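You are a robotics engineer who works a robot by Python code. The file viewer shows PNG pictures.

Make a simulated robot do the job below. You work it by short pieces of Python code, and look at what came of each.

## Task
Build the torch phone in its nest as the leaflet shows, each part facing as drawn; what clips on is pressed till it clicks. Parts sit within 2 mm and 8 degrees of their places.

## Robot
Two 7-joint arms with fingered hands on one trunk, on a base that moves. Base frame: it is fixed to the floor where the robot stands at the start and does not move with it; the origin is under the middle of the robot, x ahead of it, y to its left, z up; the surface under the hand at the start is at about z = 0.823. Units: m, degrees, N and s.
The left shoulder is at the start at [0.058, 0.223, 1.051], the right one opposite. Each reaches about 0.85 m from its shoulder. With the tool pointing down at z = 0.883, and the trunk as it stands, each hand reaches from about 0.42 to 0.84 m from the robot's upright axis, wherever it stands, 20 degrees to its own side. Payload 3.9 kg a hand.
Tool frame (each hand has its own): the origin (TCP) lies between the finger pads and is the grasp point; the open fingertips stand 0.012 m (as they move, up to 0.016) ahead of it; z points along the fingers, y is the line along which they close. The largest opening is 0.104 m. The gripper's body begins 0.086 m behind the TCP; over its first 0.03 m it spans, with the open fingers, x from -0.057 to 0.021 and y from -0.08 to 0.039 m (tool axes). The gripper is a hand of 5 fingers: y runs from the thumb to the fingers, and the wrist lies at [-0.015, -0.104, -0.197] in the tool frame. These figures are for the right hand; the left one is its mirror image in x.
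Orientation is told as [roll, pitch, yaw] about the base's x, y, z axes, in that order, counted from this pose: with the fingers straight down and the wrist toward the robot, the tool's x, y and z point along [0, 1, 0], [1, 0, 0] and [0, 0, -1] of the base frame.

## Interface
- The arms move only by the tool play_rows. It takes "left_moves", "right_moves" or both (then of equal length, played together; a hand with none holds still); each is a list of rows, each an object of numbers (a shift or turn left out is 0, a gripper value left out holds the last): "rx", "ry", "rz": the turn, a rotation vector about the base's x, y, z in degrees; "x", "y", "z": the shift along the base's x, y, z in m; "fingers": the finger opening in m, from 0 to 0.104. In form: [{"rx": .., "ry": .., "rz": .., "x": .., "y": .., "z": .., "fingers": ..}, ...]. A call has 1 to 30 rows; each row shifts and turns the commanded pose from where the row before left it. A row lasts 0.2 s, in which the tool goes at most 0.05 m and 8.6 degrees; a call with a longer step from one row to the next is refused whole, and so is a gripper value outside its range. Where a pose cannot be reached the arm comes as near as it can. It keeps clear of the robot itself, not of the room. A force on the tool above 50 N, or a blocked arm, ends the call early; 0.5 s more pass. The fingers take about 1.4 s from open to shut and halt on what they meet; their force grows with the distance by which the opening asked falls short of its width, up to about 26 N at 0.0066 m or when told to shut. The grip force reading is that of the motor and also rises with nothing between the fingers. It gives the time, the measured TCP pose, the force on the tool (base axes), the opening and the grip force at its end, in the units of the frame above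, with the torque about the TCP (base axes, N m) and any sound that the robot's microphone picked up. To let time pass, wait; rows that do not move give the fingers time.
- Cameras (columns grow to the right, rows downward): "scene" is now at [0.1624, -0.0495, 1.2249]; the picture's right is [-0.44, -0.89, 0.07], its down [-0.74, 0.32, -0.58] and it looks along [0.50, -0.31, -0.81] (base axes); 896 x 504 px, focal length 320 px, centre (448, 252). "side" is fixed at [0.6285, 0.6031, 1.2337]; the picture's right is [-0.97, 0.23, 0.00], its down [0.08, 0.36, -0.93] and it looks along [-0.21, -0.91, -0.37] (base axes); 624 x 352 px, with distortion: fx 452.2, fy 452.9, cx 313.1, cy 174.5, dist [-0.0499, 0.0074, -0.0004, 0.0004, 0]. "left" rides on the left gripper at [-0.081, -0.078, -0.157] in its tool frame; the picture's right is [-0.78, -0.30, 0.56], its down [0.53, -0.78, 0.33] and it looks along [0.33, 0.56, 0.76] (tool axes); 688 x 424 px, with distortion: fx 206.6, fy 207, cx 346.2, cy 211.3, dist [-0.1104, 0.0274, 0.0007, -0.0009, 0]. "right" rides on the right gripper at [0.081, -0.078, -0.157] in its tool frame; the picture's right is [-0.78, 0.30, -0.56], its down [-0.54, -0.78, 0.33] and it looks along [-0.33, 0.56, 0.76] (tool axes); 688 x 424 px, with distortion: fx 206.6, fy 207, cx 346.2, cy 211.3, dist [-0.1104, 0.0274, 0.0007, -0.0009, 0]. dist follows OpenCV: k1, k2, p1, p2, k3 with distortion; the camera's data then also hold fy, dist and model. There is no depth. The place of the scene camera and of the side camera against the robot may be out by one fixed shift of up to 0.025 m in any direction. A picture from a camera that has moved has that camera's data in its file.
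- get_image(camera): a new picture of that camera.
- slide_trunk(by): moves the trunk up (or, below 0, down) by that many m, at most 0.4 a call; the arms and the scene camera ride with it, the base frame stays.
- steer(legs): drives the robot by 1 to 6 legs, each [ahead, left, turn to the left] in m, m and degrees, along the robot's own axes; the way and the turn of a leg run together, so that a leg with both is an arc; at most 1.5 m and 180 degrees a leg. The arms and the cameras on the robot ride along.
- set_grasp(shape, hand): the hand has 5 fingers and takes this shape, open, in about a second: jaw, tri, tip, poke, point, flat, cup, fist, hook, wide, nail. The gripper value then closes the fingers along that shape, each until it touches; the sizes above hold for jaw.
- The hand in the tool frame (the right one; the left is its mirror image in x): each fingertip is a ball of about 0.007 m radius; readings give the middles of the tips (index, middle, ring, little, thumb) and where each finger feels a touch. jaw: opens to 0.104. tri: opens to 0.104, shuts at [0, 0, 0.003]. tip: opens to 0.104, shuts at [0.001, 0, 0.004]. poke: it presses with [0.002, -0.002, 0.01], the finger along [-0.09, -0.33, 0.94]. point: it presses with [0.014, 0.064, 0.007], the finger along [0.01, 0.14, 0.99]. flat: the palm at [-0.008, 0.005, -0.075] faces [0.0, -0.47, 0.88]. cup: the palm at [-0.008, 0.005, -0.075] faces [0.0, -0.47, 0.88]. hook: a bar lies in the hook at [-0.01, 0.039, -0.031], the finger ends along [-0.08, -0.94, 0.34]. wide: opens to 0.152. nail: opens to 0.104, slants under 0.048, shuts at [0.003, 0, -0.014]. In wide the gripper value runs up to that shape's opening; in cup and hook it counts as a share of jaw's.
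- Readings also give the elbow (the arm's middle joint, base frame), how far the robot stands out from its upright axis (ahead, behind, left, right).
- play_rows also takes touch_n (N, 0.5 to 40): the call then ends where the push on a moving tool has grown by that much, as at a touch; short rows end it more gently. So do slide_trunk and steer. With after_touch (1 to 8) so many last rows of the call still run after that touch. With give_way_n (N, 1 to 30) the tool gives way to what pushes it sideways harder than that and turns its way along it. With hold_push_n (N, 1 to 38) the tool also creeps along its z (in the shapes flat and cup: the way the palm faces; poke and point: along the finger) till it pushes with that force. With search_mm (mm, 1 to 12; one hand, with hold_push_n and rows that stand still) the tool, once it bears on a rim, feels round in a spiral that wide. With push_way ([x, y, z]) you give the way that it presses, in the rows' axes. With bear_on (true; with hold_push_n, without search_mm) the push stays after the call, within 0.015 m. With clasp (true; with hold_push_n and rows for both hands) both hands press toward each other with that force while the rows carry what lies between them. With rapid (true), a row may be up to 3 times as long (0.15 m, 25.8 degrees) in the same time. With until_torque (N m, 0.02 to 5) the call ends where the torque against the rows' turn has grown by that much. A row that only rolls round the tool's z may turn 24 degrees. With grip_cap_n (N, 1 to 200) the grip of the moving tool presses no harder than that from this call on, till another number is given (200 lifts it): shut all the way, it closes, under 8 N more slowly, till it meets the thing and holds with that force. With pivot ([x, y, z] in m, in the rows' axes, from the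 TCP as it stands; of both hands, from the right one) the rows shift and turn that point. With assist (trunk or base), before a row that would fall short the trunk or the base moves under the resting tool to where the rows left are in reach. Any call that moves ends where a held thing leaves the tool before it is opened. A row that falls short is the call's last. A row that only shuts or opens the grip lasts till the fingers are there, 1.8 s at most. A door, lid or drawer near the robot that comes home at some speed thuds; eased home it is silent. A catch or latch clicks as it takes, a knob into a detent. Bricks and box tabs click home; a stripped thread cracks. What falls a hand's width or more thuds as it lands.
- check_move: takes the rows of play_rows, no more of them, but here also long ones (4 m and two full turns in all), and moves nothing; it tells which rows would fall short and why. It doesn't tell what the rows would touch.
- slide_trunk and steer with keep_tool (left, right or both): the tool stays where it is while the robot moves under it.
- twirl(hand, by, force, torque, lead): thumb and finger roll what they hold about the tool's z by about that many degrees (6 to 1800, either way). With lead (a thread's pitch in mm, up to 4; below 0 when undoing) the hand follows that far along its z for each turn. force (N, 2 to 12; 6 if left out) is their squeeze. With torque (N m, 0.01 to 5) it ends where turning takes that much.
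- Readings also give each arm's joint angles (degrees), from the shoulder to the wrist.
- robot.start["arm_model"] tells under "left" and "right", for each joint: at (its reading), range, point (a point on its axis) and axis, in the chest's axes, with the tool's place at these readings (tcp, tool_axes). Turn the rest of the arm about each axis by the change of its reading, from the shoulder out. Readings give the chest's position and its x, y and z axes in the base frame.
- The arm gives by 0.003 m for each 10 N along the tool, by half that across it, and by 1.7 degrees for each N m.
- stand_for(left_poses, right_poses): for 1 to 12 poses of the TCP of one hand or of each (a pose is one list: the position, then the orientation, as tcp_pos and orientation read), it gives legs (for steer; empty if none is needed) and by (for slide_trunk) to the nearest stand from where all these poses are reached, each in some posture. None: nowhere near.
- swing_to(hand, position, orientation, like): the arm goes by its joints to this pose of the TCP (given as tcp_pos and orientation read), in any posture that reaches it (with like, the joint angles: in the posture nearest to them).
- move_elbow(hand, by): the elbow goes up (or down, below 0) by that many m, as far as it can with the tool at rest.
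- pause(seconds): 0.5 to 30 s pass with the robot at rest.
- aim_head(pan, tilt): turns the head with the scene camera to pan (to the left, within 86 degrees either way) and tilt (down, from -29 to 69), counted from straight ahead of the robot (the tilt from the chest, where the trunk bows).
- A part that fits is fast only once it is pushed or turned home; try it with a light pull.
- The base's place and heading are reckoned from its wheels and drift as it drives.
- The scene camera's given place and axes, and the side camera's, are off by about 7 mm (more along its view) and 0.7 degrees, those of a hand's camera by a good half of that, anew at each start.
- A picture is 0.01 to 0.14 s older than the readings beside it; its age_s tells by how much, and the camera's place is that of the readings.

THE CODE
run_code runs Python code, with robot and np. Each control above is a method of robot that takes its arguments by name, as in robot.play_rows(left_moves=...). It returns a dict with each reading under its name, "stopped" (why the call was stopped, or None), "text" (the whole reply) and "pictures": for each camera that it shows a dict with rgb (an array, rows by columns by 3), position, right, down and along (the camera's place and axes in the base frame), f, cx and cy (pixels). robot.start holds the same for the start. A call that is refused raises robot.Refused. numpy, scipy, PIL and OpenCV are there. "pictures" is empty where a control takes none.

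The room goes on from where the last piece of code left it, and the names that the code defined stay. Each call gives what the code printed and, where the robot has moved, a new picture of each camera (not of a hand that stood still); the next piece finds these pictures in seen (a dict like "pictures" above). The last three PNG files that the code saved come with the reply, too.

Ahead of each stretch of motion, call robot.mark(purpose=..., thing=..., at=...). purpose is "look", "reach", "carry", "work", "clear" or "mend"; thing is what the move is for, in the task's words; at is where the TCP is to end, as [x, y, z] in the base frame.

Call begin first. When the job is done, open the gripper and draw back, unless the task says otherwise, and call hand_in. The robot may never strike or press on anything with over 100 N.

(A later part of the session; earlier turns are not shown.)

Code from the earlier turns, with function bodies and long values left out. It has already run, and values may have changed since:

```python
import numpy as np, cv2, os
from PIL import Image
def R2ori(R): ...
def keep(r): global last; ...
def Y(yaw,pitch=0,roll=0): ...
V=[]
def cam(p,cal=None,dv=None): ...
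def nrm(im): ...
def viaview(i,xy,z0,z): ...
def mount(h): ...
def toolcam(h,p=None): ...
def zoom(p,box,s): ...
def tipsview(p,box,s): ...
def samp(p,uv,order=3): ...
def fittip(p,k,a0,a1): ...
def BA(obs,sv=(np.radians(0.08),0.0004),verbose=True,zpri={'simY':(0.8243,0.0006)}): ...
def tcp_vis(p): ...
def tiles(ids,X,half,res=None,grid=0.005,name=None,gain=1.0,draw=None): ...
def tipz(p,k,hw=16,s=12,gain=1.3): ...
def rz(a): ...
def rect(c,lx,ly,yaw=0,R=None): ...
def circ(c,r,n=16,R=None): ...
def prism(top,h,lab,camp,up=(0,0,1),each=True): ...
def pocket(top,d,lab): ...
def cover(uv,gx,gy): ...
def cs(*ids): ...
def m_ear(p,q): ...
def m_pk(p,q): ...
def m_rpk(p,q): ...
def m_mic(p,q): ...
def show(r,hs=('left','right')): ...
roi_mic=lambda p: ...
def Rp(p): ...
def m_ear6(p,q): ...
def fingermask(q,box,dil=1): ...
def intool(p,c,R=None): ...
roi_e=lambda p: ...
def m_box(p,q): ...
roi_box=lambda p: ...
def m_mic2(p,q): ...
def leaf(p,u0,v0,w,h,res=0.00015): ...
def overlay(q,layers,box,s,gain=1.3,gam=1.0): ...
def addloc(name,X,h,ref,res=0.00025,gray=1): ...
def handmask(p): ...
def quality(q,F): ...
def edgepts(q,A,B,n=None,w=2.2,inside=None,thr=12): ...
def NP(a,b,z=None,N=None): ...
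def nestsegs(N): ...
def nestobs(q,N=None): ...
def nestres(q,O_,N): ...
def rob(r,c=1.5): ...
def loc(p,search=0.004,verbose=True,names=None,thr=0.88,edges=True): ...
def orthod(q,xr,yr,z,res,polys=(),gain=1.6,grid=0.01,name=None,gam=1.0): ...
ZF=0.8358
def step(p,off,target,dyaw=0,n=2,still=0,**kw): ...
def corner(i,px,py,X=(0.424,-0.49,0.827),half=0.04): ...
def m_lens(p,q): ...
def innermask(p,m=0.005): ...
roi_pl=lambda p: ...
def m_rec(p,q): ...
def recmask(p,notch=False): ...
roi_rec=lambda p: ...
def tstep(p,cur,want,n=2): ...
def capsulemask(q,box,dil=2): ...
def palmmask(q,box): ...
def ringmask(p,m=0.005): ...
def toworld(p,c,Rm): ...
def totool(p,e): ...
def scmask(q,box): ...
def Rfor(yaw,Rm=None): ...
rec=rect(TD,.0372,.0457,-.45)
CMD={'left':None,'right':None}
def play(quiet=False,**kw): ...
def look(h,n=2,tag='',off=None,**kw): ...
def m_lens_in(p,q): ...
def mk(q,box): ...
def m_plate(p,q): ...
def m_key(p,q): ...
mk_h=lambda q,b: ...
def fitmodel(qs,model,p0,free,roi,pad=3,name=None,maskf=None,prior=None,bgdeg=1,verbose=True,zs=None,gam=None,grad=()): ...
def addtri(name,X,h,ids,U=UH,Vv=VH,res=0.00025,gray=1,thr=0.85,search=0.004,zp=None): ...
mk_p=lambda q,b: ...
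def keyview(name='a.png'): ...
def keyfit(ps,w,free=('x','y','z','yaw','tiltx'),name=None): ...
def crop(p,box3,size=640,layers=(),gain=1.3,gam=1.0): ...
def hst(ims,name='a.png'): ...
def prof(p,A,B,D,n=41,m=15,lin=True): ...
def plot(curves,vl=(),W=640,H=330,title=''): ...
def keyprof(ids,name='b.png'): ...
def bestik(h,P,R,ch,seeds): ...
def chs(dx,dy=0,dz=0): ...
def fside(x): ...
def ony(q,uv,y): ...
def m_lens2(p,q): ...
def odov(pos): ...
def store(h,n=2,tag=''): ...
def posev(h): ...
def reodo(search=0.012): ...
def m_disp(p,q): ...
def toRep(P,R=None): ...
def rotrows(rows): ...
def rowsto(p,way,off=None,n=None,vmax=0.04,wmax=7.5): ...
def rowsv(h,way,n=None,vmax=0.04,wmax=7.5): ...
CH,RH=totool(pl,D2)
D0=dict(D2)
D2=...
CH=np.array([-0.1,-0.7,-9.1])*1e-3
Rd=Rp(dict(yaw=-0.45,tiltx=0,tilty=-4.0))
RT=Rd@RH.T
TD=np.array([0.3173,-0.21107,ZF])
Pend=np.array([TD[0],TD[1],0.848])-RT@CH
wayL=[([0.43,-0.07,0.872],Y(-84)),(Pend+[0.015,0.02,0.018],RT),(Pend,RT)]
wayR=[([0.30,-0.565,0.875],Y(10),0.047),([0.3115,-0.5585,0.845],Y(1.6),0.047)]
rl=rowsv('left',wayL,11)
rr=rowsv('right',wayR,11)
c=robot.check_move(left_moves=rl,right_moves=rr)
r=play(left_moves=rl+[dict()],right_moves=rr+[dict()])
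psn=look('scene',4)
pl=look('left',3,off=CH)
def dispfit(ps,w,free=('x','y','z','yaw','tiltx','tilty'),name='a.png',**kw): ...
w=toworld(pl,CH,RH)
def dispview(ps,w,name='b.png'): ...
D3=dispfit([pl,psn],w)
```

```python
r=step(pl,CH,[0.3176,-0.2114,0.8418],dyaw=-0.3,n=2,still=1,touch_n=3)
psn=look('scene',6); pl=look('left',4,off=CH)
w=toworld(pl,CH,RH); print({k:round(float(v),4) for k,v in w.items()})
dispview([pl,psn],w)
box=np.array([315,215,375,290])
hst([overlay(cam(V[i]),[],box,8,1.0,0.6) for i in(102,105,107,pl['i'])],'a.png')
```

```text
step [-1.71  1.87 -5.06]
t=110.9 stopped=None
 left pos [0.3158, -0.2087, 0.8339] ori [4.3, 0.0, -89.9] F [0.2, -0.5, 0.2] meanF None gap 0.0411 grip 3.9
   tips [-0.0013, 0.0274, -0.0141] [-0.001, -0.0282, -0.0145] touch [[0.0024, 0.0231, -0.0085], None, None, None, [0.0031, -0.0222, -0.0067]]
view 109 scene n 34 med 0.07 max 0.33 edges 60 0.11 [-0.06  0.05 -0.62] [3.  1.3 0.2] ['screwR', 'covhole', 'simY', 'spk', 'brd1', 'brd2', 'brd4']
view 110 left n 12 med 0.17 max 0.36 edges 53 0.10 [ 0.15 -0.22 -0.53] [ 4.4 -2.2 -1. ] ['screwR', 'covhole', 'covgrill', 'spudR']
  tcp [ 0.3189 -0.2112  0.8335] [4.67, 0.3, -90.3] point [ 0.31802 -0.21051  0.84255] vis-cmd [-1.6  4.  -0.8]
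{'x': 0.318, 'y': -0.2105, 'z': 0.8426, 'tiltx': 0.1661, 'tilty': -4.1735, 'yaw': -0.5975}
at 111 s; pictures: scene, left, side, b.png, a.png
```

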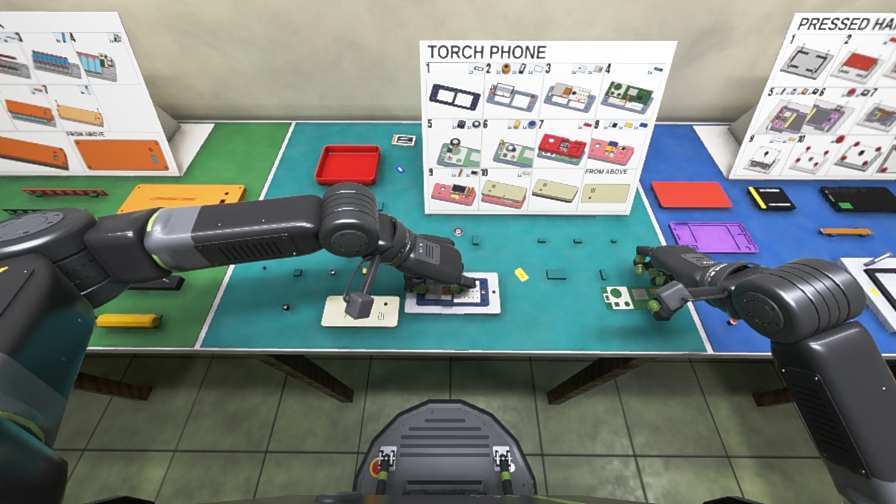

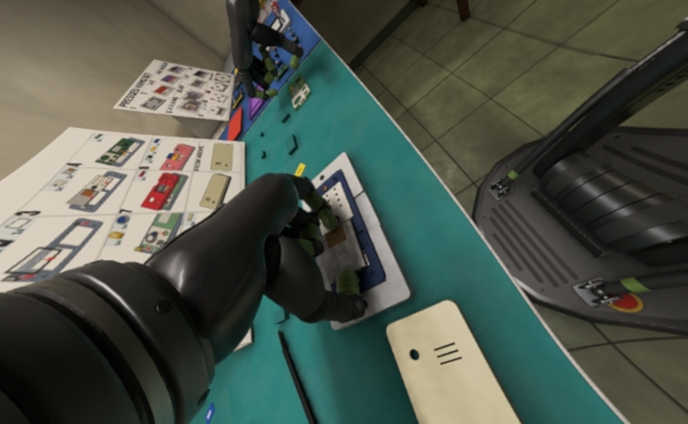

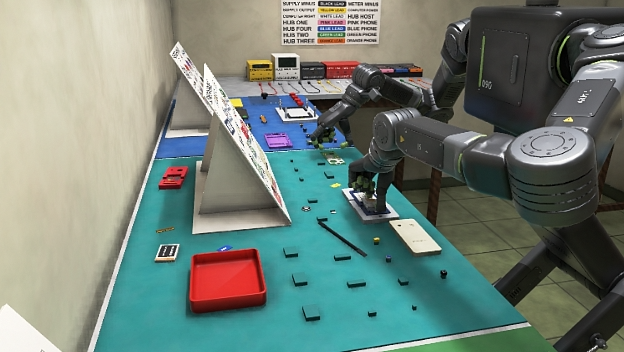

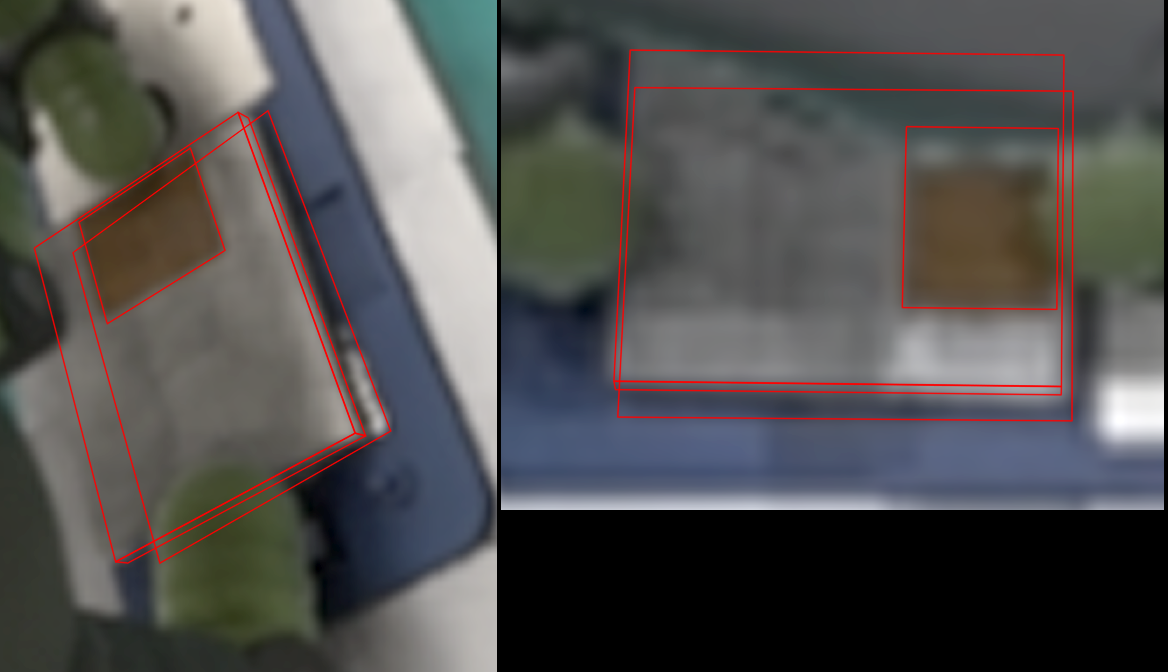

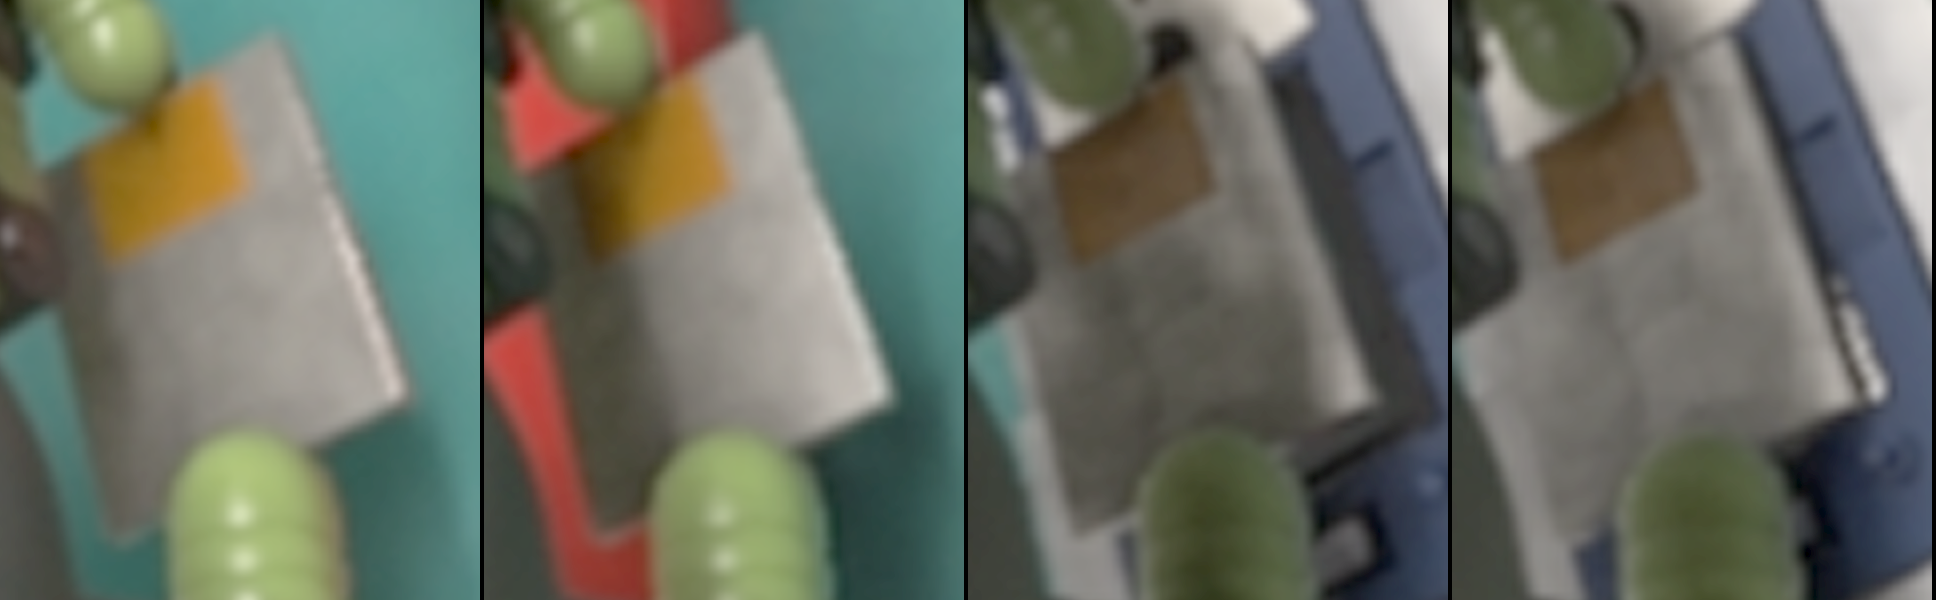

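```python
r=play(left_moves=[dict(y=-0.0006,x=-0.0002,z=-0.0012),dict(z=-0.0012),dict()],touch_n=3)
psn=look('scene',6); pl=look('left',4,off=CH)
w=toworld(pl,CH,RH); print({k:round(float(v),4) for k,v in w.items()})
dispview([pl,psn],w)
def dprof(ids,name='a.png'):
    ya=np.linspace(-0.196,-0.180,65); yb=np.linspace(-0.242,-0.226,65); xa=np.linspace(0.292,0.308,65)
    A=[];B=[];C=[]
    for i in ids:
        x=0.3035
        A+=[(-ya*1e3,prof(V[i],[x,ya[0],ZF],[x,ya[-1],ZF],[0.0012,0,0],65)[:,0],str(i))]
        B+=[(-yb*1e3,prof(V[i],[x,yb[0],ZF],[x,yb[-1],ZF],[0.0012,0,0],65)[:,0],str(i))]
        C+=[(xa*1e3,prof(V[i],[xa[0],-0.226,ZF],[xa[-1],-0.226,ZF],[0,0.004,0],65)[:,0],str(i))]
    Image.fromarray(np.hstack([plot(A,[188.1],W=460,title='-y of left end'),plot(B,[233.8],W=460,title='-y of right end'),plot(C,[298.6],W=460,title='near x')])).save(name)
dprof([103,109,psn['i'],110,pl['i']])
```

```text
t=111.8 stopped=None
 left pos [0.3163, -0.2076, 0.8317] ori [4.3, 0.0, -89.9] F [0.6, 0.0, 0.4] meanF None gap 0.0411 grip 2.4
   tips [-0.0013, 0.0274, -0.0141] [-0.001, -0.0282, -0.0145] touch [[0.0017, 0.0235, -0.0075], None, None, None, [0.0032, -0.022, -0.0065]]
view 111 scene n 34 med 0.08 max 0.31 edges 60 0.12 [-0.06  0.05 -0.62] [3.  1.2 0.1] ['screwR', 'covhole', 'simY', 'spk', 'brd1', 'brd2', 'brd4']
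view 112 left n 12 med 0.18 max 0.34 edges 53 0.11 [ 0.08 -0.26 -0.51] [ 3.8 -2.7  0.7] ['screwR', 'covhole', 'covgrill', 'spudR']
  tcp [ 0.3189 -0.2119  0.8319] [4.64, 0.27, -90.3] point [ 0.31811 -0.21122  0.84092] vis-cmd [-1.3  3.8 -0. ]
{'x': 0.3181, 'y': -0.2112, 'z': 0.8409, 'tiltx': 0.1443, 'tilty': -4.149, 'yaw': -0.5897}
at 112 s; pictures: scene, side, b.png, a.png
```

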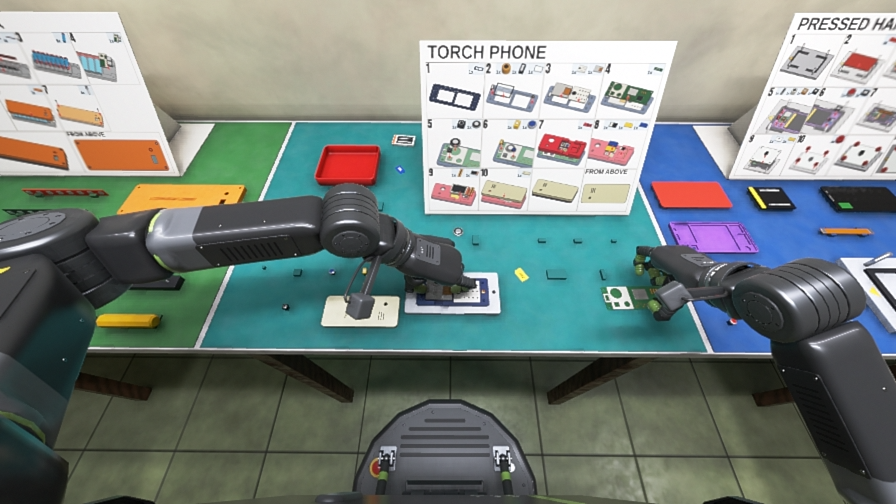

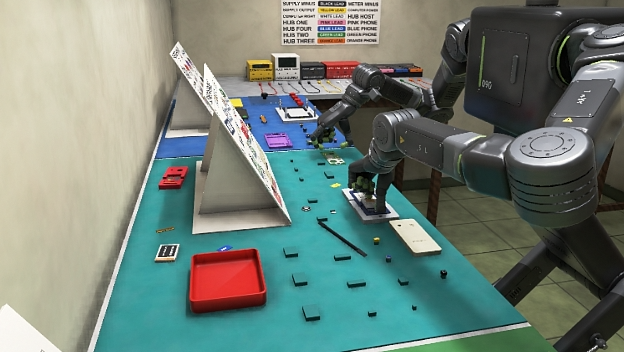

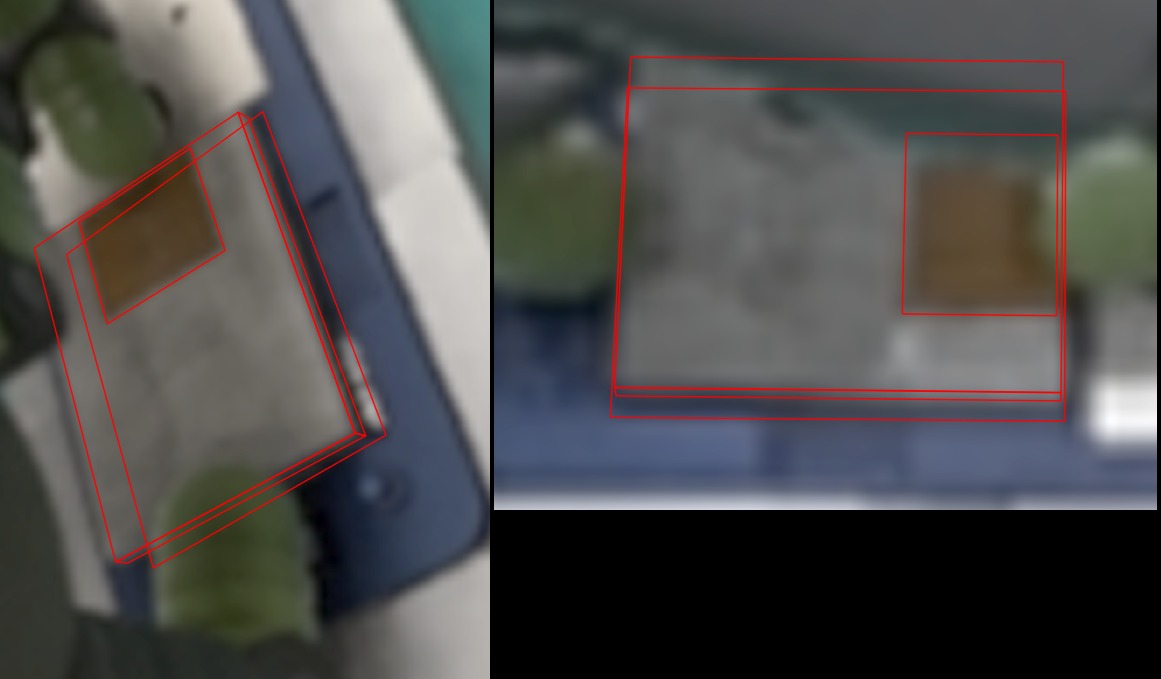

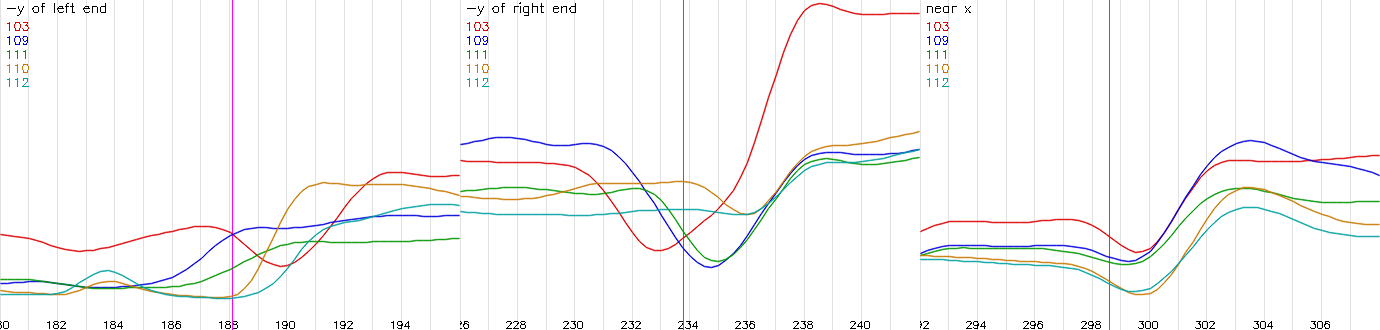

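```python
r=play(left_moves=[dict(x=-0.0007,z=-0.0006),dict(z=-0.0008),dict(z=-0.0007),dict(),dict()],touch_n=2)
psn=look('scene',6); pl=look('left',4,off=CH)
w=toworld(pl,CH,RH); print({k:round(float(v),4) for k,v in w.items()})
dispview([pl,psn],w)
dprof([103,111,psn['i'],112,pl['i']])
```

```text
t=113.0 stopped=None
 left pos [0.3137, -0.2078, 0.8301] ori [4.3, 0.0, -89.9] F [0.3, 0.7, 0.4] meanF [0.34, 0.14, 1.4] gap 0.0411 grip 3.1
   tips [-0.0013, 0.0274, -0.0141] [-0.001, -0.0282, -0.0145] touch [[0.002, 0.023, -0.009], None, None, None, [0.0019, -0.0228, -0.0075]]
view 113 scene n 34 med 0.07 max 0.26 edges 59 0.12 [-0.06  0.05 -0.61] [2.9 1.1 0.1] ['screwR', 'covhole', 'simY', 'spk', 'brd1', 'brd2', 'brd4']
view 114 left n 12 med 0.19 max 0.44 edges 53 0.09 [ 0.06 -0.17 -0.5 ] [ 2.8 -2.5 -1.1] ['screwR', 'covhole', 'covgrill', 'spudR']
  tcp [ 0.3177 -0.2123  0.8298] [4.65, 0.23, -90.32] point [ 0.31689 -0.2116   0.8389 ] vis-cmd [-1.8  3.5  0.1]
{'x': 0.3169, 'y': -0.2116, 'z': 0.8389, 'tiltx': 0.1019, 'tilty': -4.1624, 'yaw': -0.6034}
at 115 s; pictures: scene, side, b.png, a.png
```

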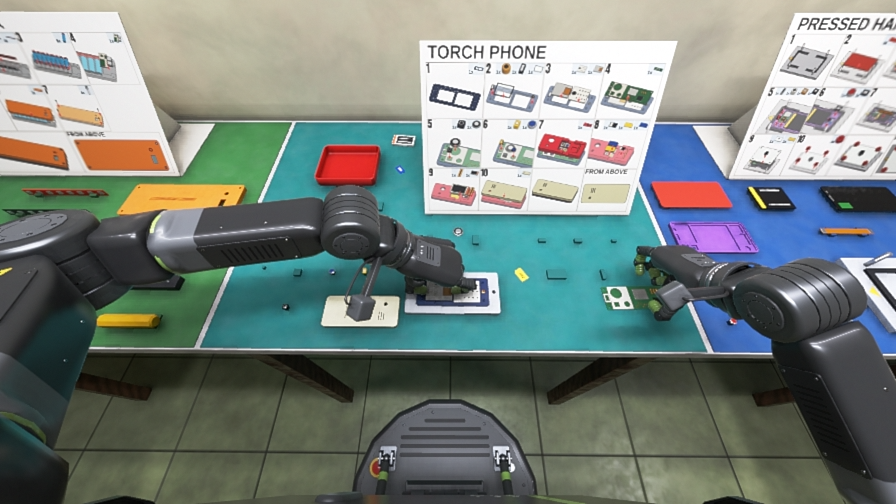

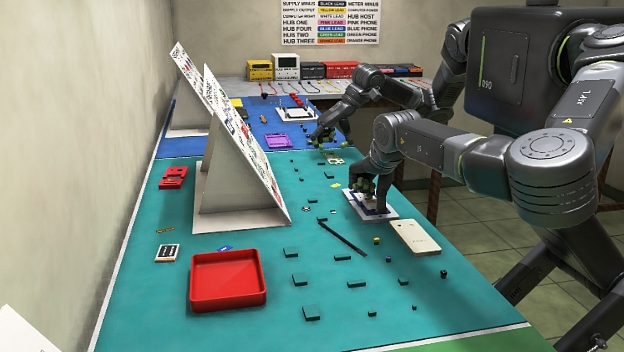

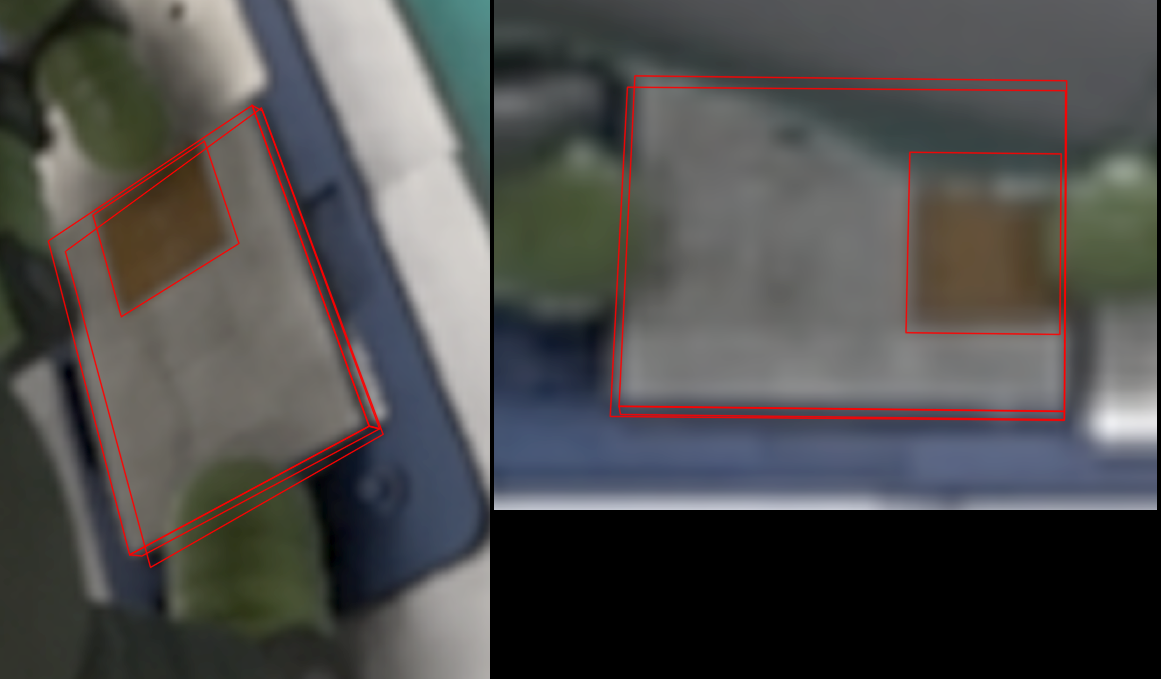

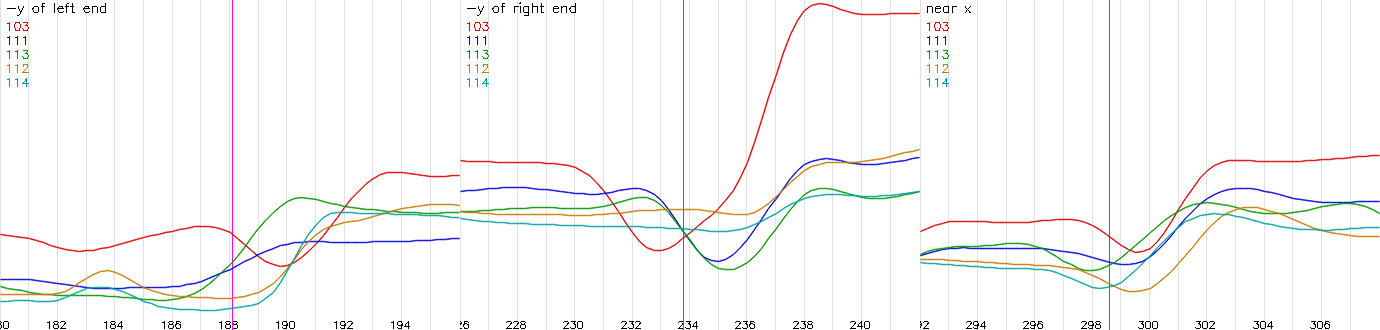

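```python
robot.mark(purpose='clear',thing='display',at=[0.317,-0.205,0.87])
r=play(left_moves=[dict(z=0.0003,fingers=0.047),dict(),dict(),dict(z=0.004),dict(z=0.012),dict(z=0.024,y=0.006)])
psn=look('scene',6); pl=look('left',4,off=CH)
w=dict(x=TD[0],y=TD[1],z=0.8362,yaw=-0.45,tiltx=0,tilty=0)
dispview([pl,psn],w)
dprof([103,113,psn['i'],114,pl['i']])
```

```text
t=117.4 stopped=None
 left pos [0.3134, -0.2022, 0.8699] ori [4.4, 0.0, -89.9] F [-0.1, -0.1, -0.2] meanF None gap 0.047 grip 0.0
   tips [-0.0013, 0.03, -0.0136] [-0.0005, -0.0303, -0.0146] touch None
view 115 scene n 34 med 0.07 max 0.27 edges 69 0.12 [-0.06  0.04 -0.61] [2.9 1.2 0.2] ['screwR', 'covhole', 'simY', 'spk', 'brd1', 'brd2', 'brd4']
view 116 left n 11 med 0.13 max 0.30 edges 53 0.05 [-0.   -0.26 -0.54] [ 3.  -1.4 -0.6] ['screwL', 'screwR', 'covhole', 'covgrill']
  tcp [ 0.3173 -0.2059  0.8687] [4.67, 0.14, -90.33] point [ 0.31651 -0.20522  0.87775] vis-cmd [-2.2  3.8 -1.4]
at 117 s; pictures: scene, left, side, b.png, a.png
```

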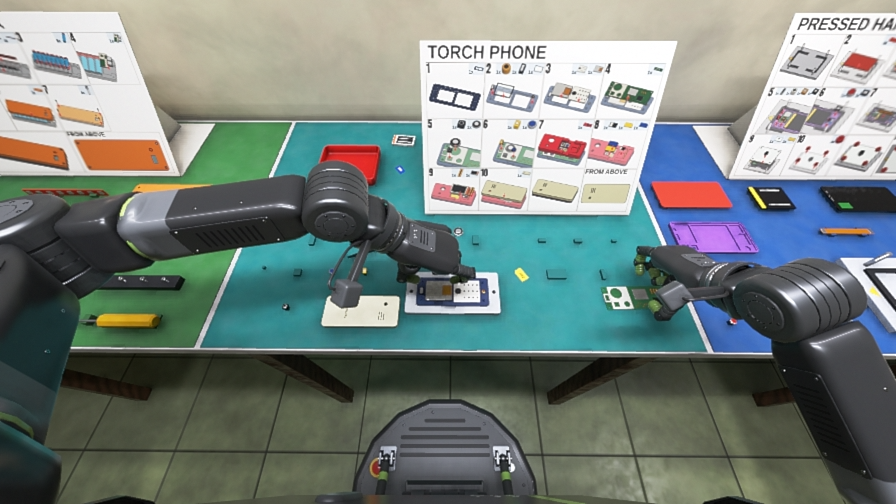

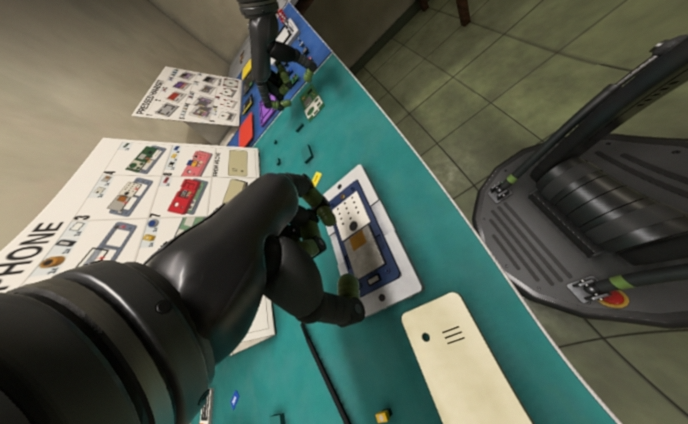

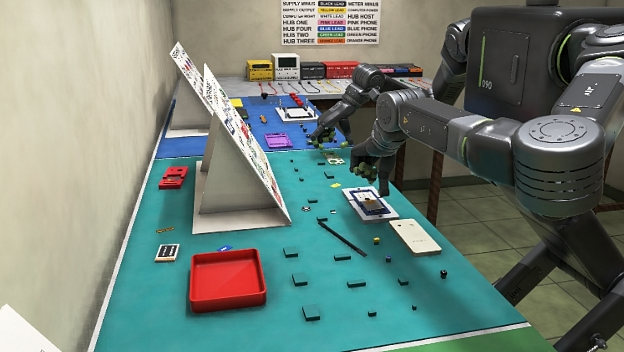

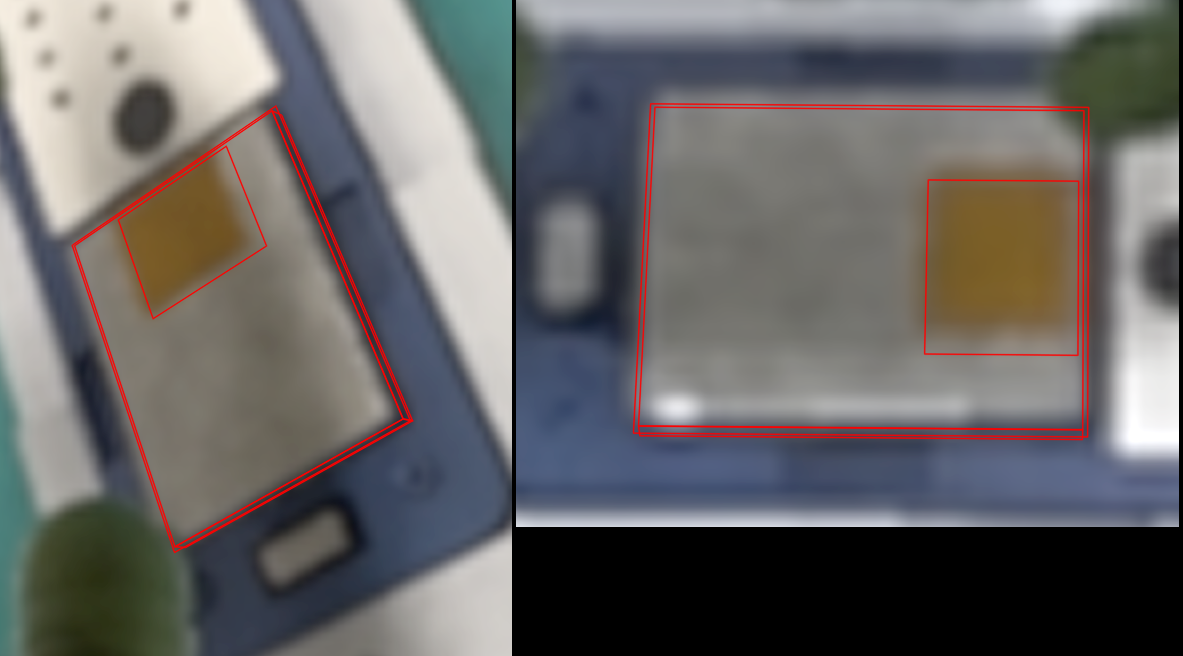

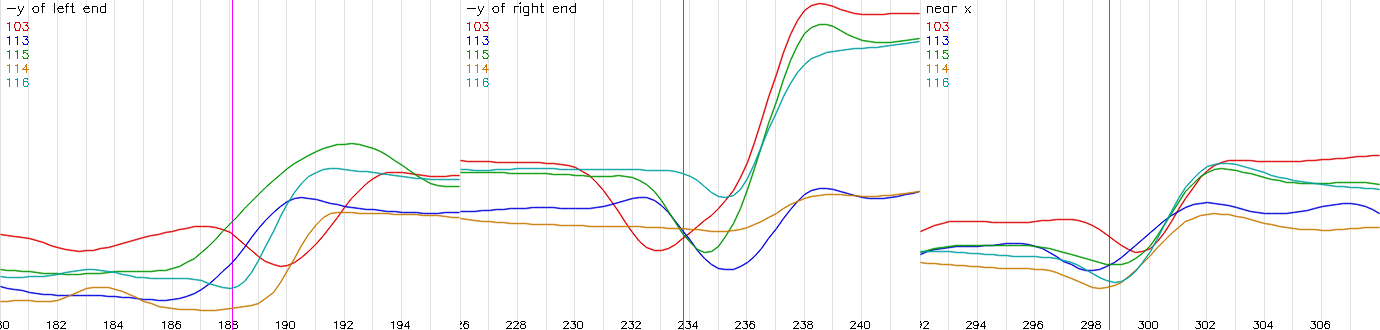

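```python
def m_disp2(p,q):
    fr=[('f',rect([0.3171,-0.2349,ZF],0.0525,0.1245,-0.45),None),('k',rect([0.31704,-0.2597,0.8364],0.0408,0.0448,-0.45),None),('rs',rec,None)]
    return fr+m_disp(p,q)
D0=dict(D2); D0.update(x=0.3178,y=-0.2107,z=0.838,yaw=-0.45,tiltx=0,tilty=0)
D3=fitmodel([cam(pl),cam(psn)],m_disp2,D0,['x','y','z','yaw','tiltx','tilty'],roi_pl,pad=3,name='a.png',maskf=capsulemask,bgdeg=1,grad=('b','f'))
D4=fitmodel([cam(pl),cam(psn)],m_disp2,D3,['x','y','z','yaw','tiltx','tilty','lx','ly','olx','oly','oy'],roi_pl,pad=3,maskf=capsulemask,bgdeg=1,grad=('b','f'))
ps=store('side',6)
bx=np.vstack([rect([0.3173,-0.22,0.83],0.08,0.11),rect([0.3173,-0.22,0.845],0.08,0.11)])
hst([crop(ps,bx,gam=0.7,gain=1.0,size=900)],'b.png')
```

```text
x=317.40(0.14) y=-210.79(0.07) z=838.28(0.24) yaw=0.18(0.22) tiltx=-0.32(0.46) tilty=1.19(0.37) rms 8.3
x=317.45(0.13) y=-210.80(0.05) z=838.30(0.21) yaw=-0.46(0.16) tiltx=-1.21(0.27) tilty=4.40(0.79) lx=37.47(0.31) ly=44.69(0.11) olx=19.21(0.25) oly=15.71(0.25) oy=-14.02(0.14) rms 8.6
at 117 s; pictures: a.png, b.png
```

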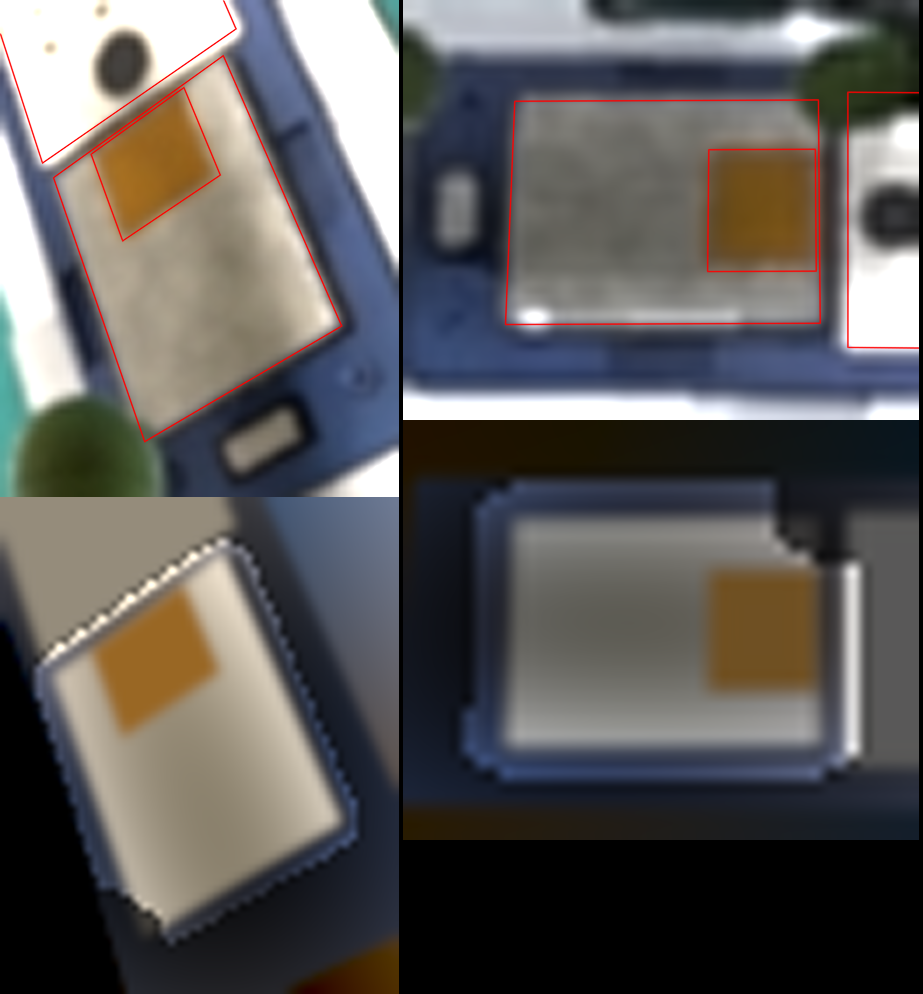

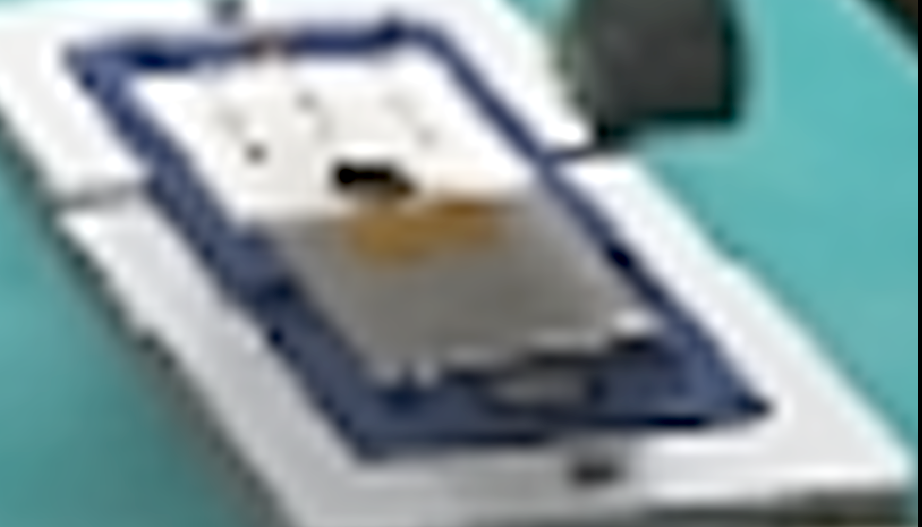

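```python
robot.mark(purpose='mend',thing='display',at=[0.313,-0.214,0.848])
r=keep(robot.set_grasp(shape='poke',hand='left')); print(r['left_fingertips'])
BALL=np.array(r['left_fingertips'][0])
tv,Rv=tcp_vis(pl)
rows=rowsto(pl,[([0.3145,-0.2140,0.8383+0.007+0.003],Y(-90))],BALL,n=2)
r=play(left_moves=rows+[dict(z=-0.001)]*6,touch_n=1.5)
psn=look('scene',4); pl=look('left',3,off=BALL)
dispview([pl,psn],D3)
```

```text
[[-0.002, 0.0047, 0.0041], [0.0092, -0.0034, -0.0409], [0.0246, -0.0072, -0.0521], [0.0378, -0.0086, -0.0572], [-0.0098, 0.0005, -0.0392]]
t=121.5 stopped=stopped in row 8 (left hand): the force on the tool changed by as much as was asked; the commanded pose now lies on the row's line, as far along as the tool got
 left pos [0.3134, -0.2051, 0.8483] ori [-0.2, -0.1, -89.5] F [-0.5, 0.4, -0.4] meanF None gap 0.0 grip 0.1
   tips [-0.0021, -0.0004, 0.0023] [-0.0058, -0.0044, -0.0406] touch None
 stopped in row 8 (left hand): the force on the tool changed by as much as was asked; the commanded pose now lies on the row's line, as far along as the tool got
view 118 scene n 33 med 0.07 max 0.24 edges 70 0.11 [-0.06  0.05 -0.61] [3.1 1.2 0.2] ['screwR', 'covhole', 'simY', 'brd1', 'brd2', 'brd4']
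view 119 left n 11 med 0.13 max 0.34 edges 55 0.10 [-0.01 -0.22 -0.44] [ 2.7 -1.5 -0.4] ['screwR', 'covhole', 'covgrill', 'spudR']
  tcp [ 0.3169 -0.2093  0.8492] [-0.0, 0.04, -89.95] point [ 0.3149  -0.21396  0.84506] vis-cmd [0. 0. 0.]
at 122 s; pictures: scene, left, side, b.png
```

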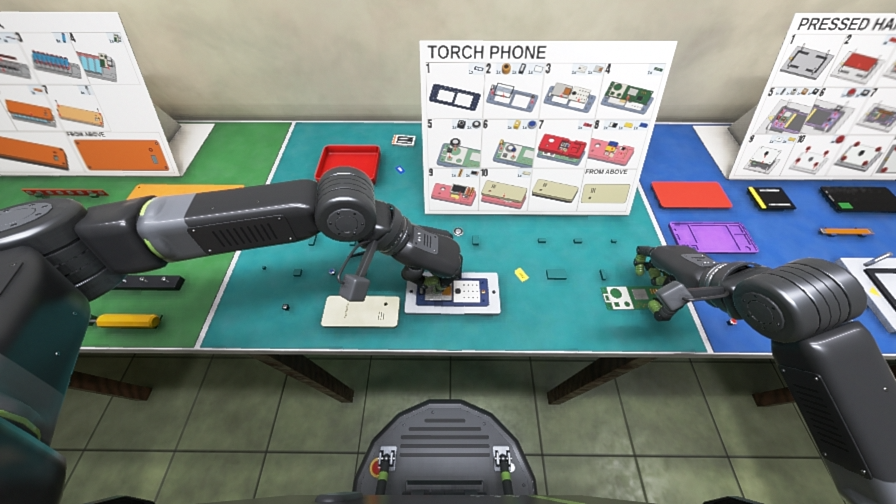

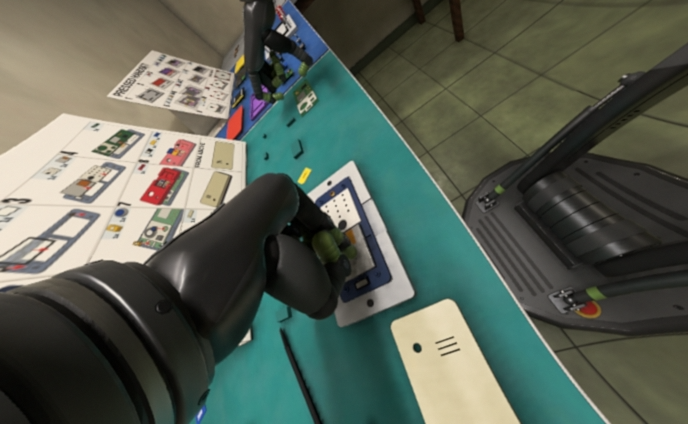

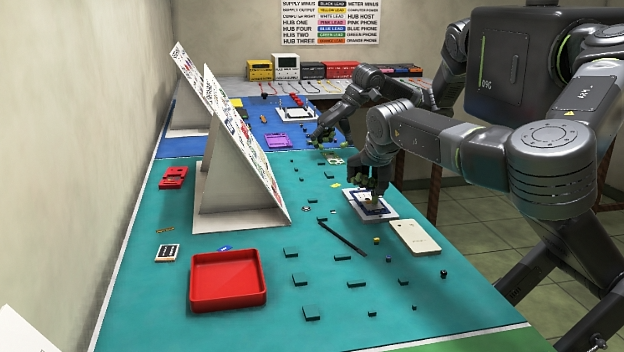

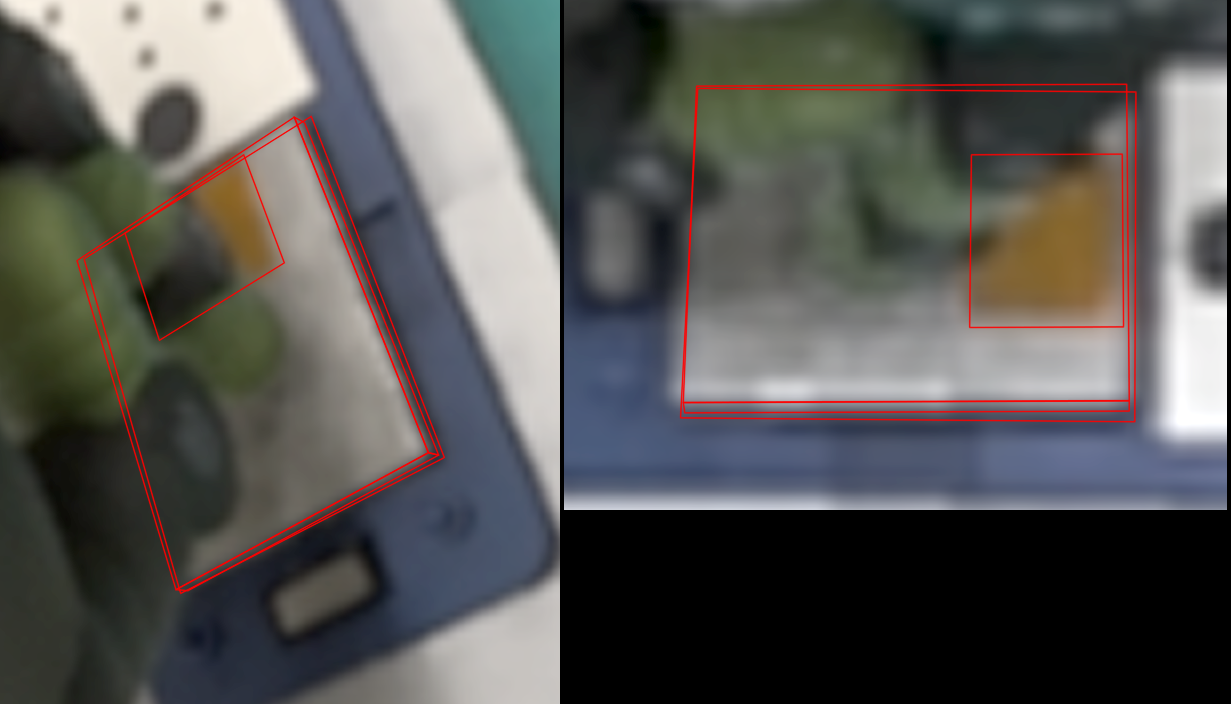

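```python
BALL=np.array(last['left_fingertips'][0])
dprof([103,115,psn['i'],116,pl['i']])
print(last['left_touch'] if 'left_touch' in last else None)
bx=rect(TD,0.058,0.066)
hst([crop(V[115],bx,gam=0.7,gain=1.0,layers=[('r',rec,None)]),crop(psn,bx,gam=0.7,gain=1.0,layers=[('r',rec,None)])],'b.png')
hst([crop(V[116],bx,gam=0.7,gain=1.0,layers=[('r',rec,None)]),crop(pl,bx,gam=0.7,gain=1.0,layers=[('r',rec,None)])],'c.png')
```

```text
None
at 122 s; pictures: a.png, b.png, c.png
```

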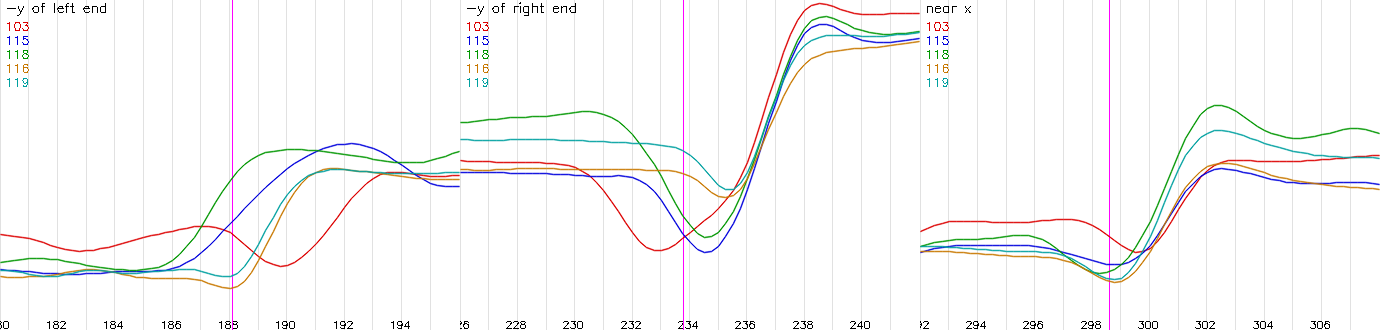

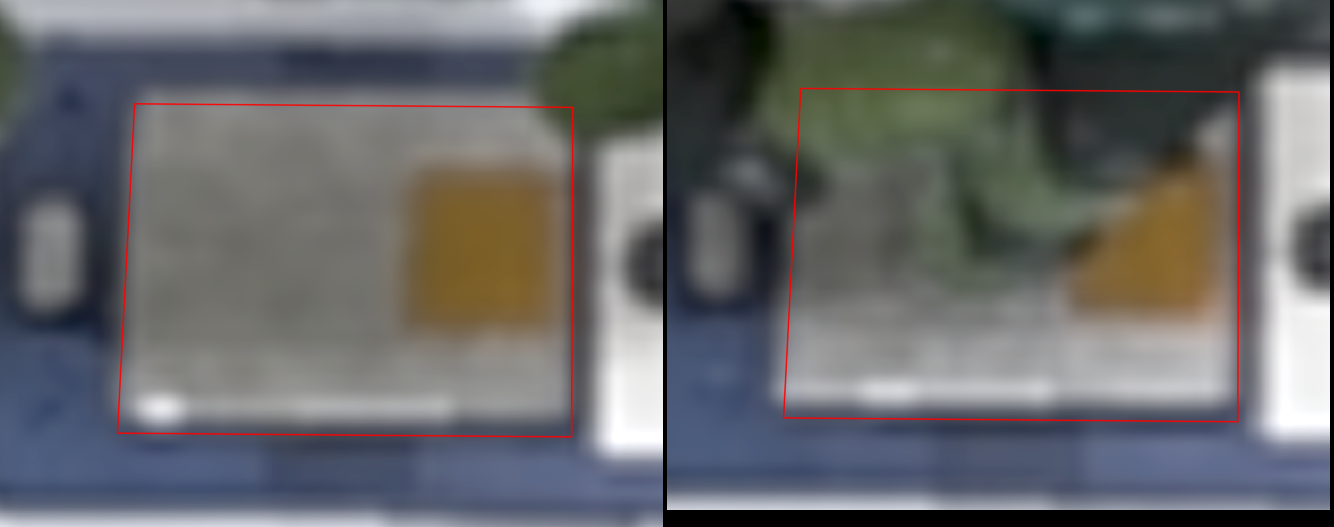

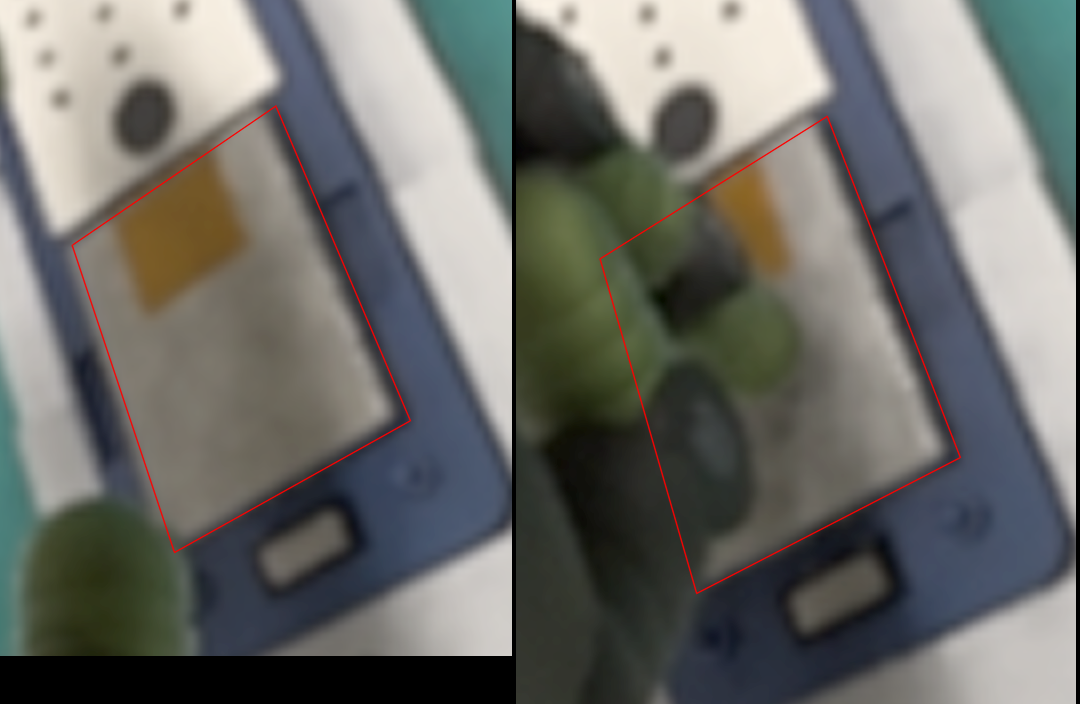

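```python
r=play(left_moves=[dict(),dict(),dict(),dict(x=-0.0004,y=-0.0008),dict(x=-0.0004,y=-0.0008),dict(x=-0.0003,y=-0.0006),dict(),dict()],hold_push_n=2,push_way=[0,0,-1])
psn=look('scene',6); pl=look('left',3,off=BALL)
dprof([103,118,psn['i'],119,pl['i']])
hst([crop(pl,bx,gam=0.7,gain=1.0,layers=[('r',rec,None)]),crop(psn,bx,gam=0.7,gain=1.0,layers=[('r',rec,None)])],'b.png')
```

```text
t=123.5 stopped=None
 left pos [0.3123, -0.2083, 0.8492] ori [-0.2, -0.1, -89.5] F [-0.4, 1.3, 4.2] meanF [0.16, 0.38, 3.15] gap 0.0 grip 0.1
   tips [-0.0023, 0.0008, 0.0029] [-0.0058, -0.0044, -0.0406] touch [[-0.0059, 0.0057, 0.0106], None, None, None, None]
view 120 scene n 33 med 0.08 max 0.28 edges 71 0.12 [-0.06  0.04 -0.61] [3.  1.2 0.1] ['screwR', 'covhole', 'simY', 'brd1', 'brd2', 'brd4']
view 121 left n 11 med 0.17 max 0.33 edges 55 0.09 [ 0.09 -0.27 -0.51] [ 2.8 -3.2 -0.7] ['screwR', 'covhole', 'covgrill', 'spudR']
  tcp [ 0.3164 -0.212   0.8493] [0.07, -0.0, -89.95] point [ 0.31427 -0.21157  0.84704] vis-cmd [0. 0. 0.]
at 124 s; pictures: scene, side, a.png, b.png
```

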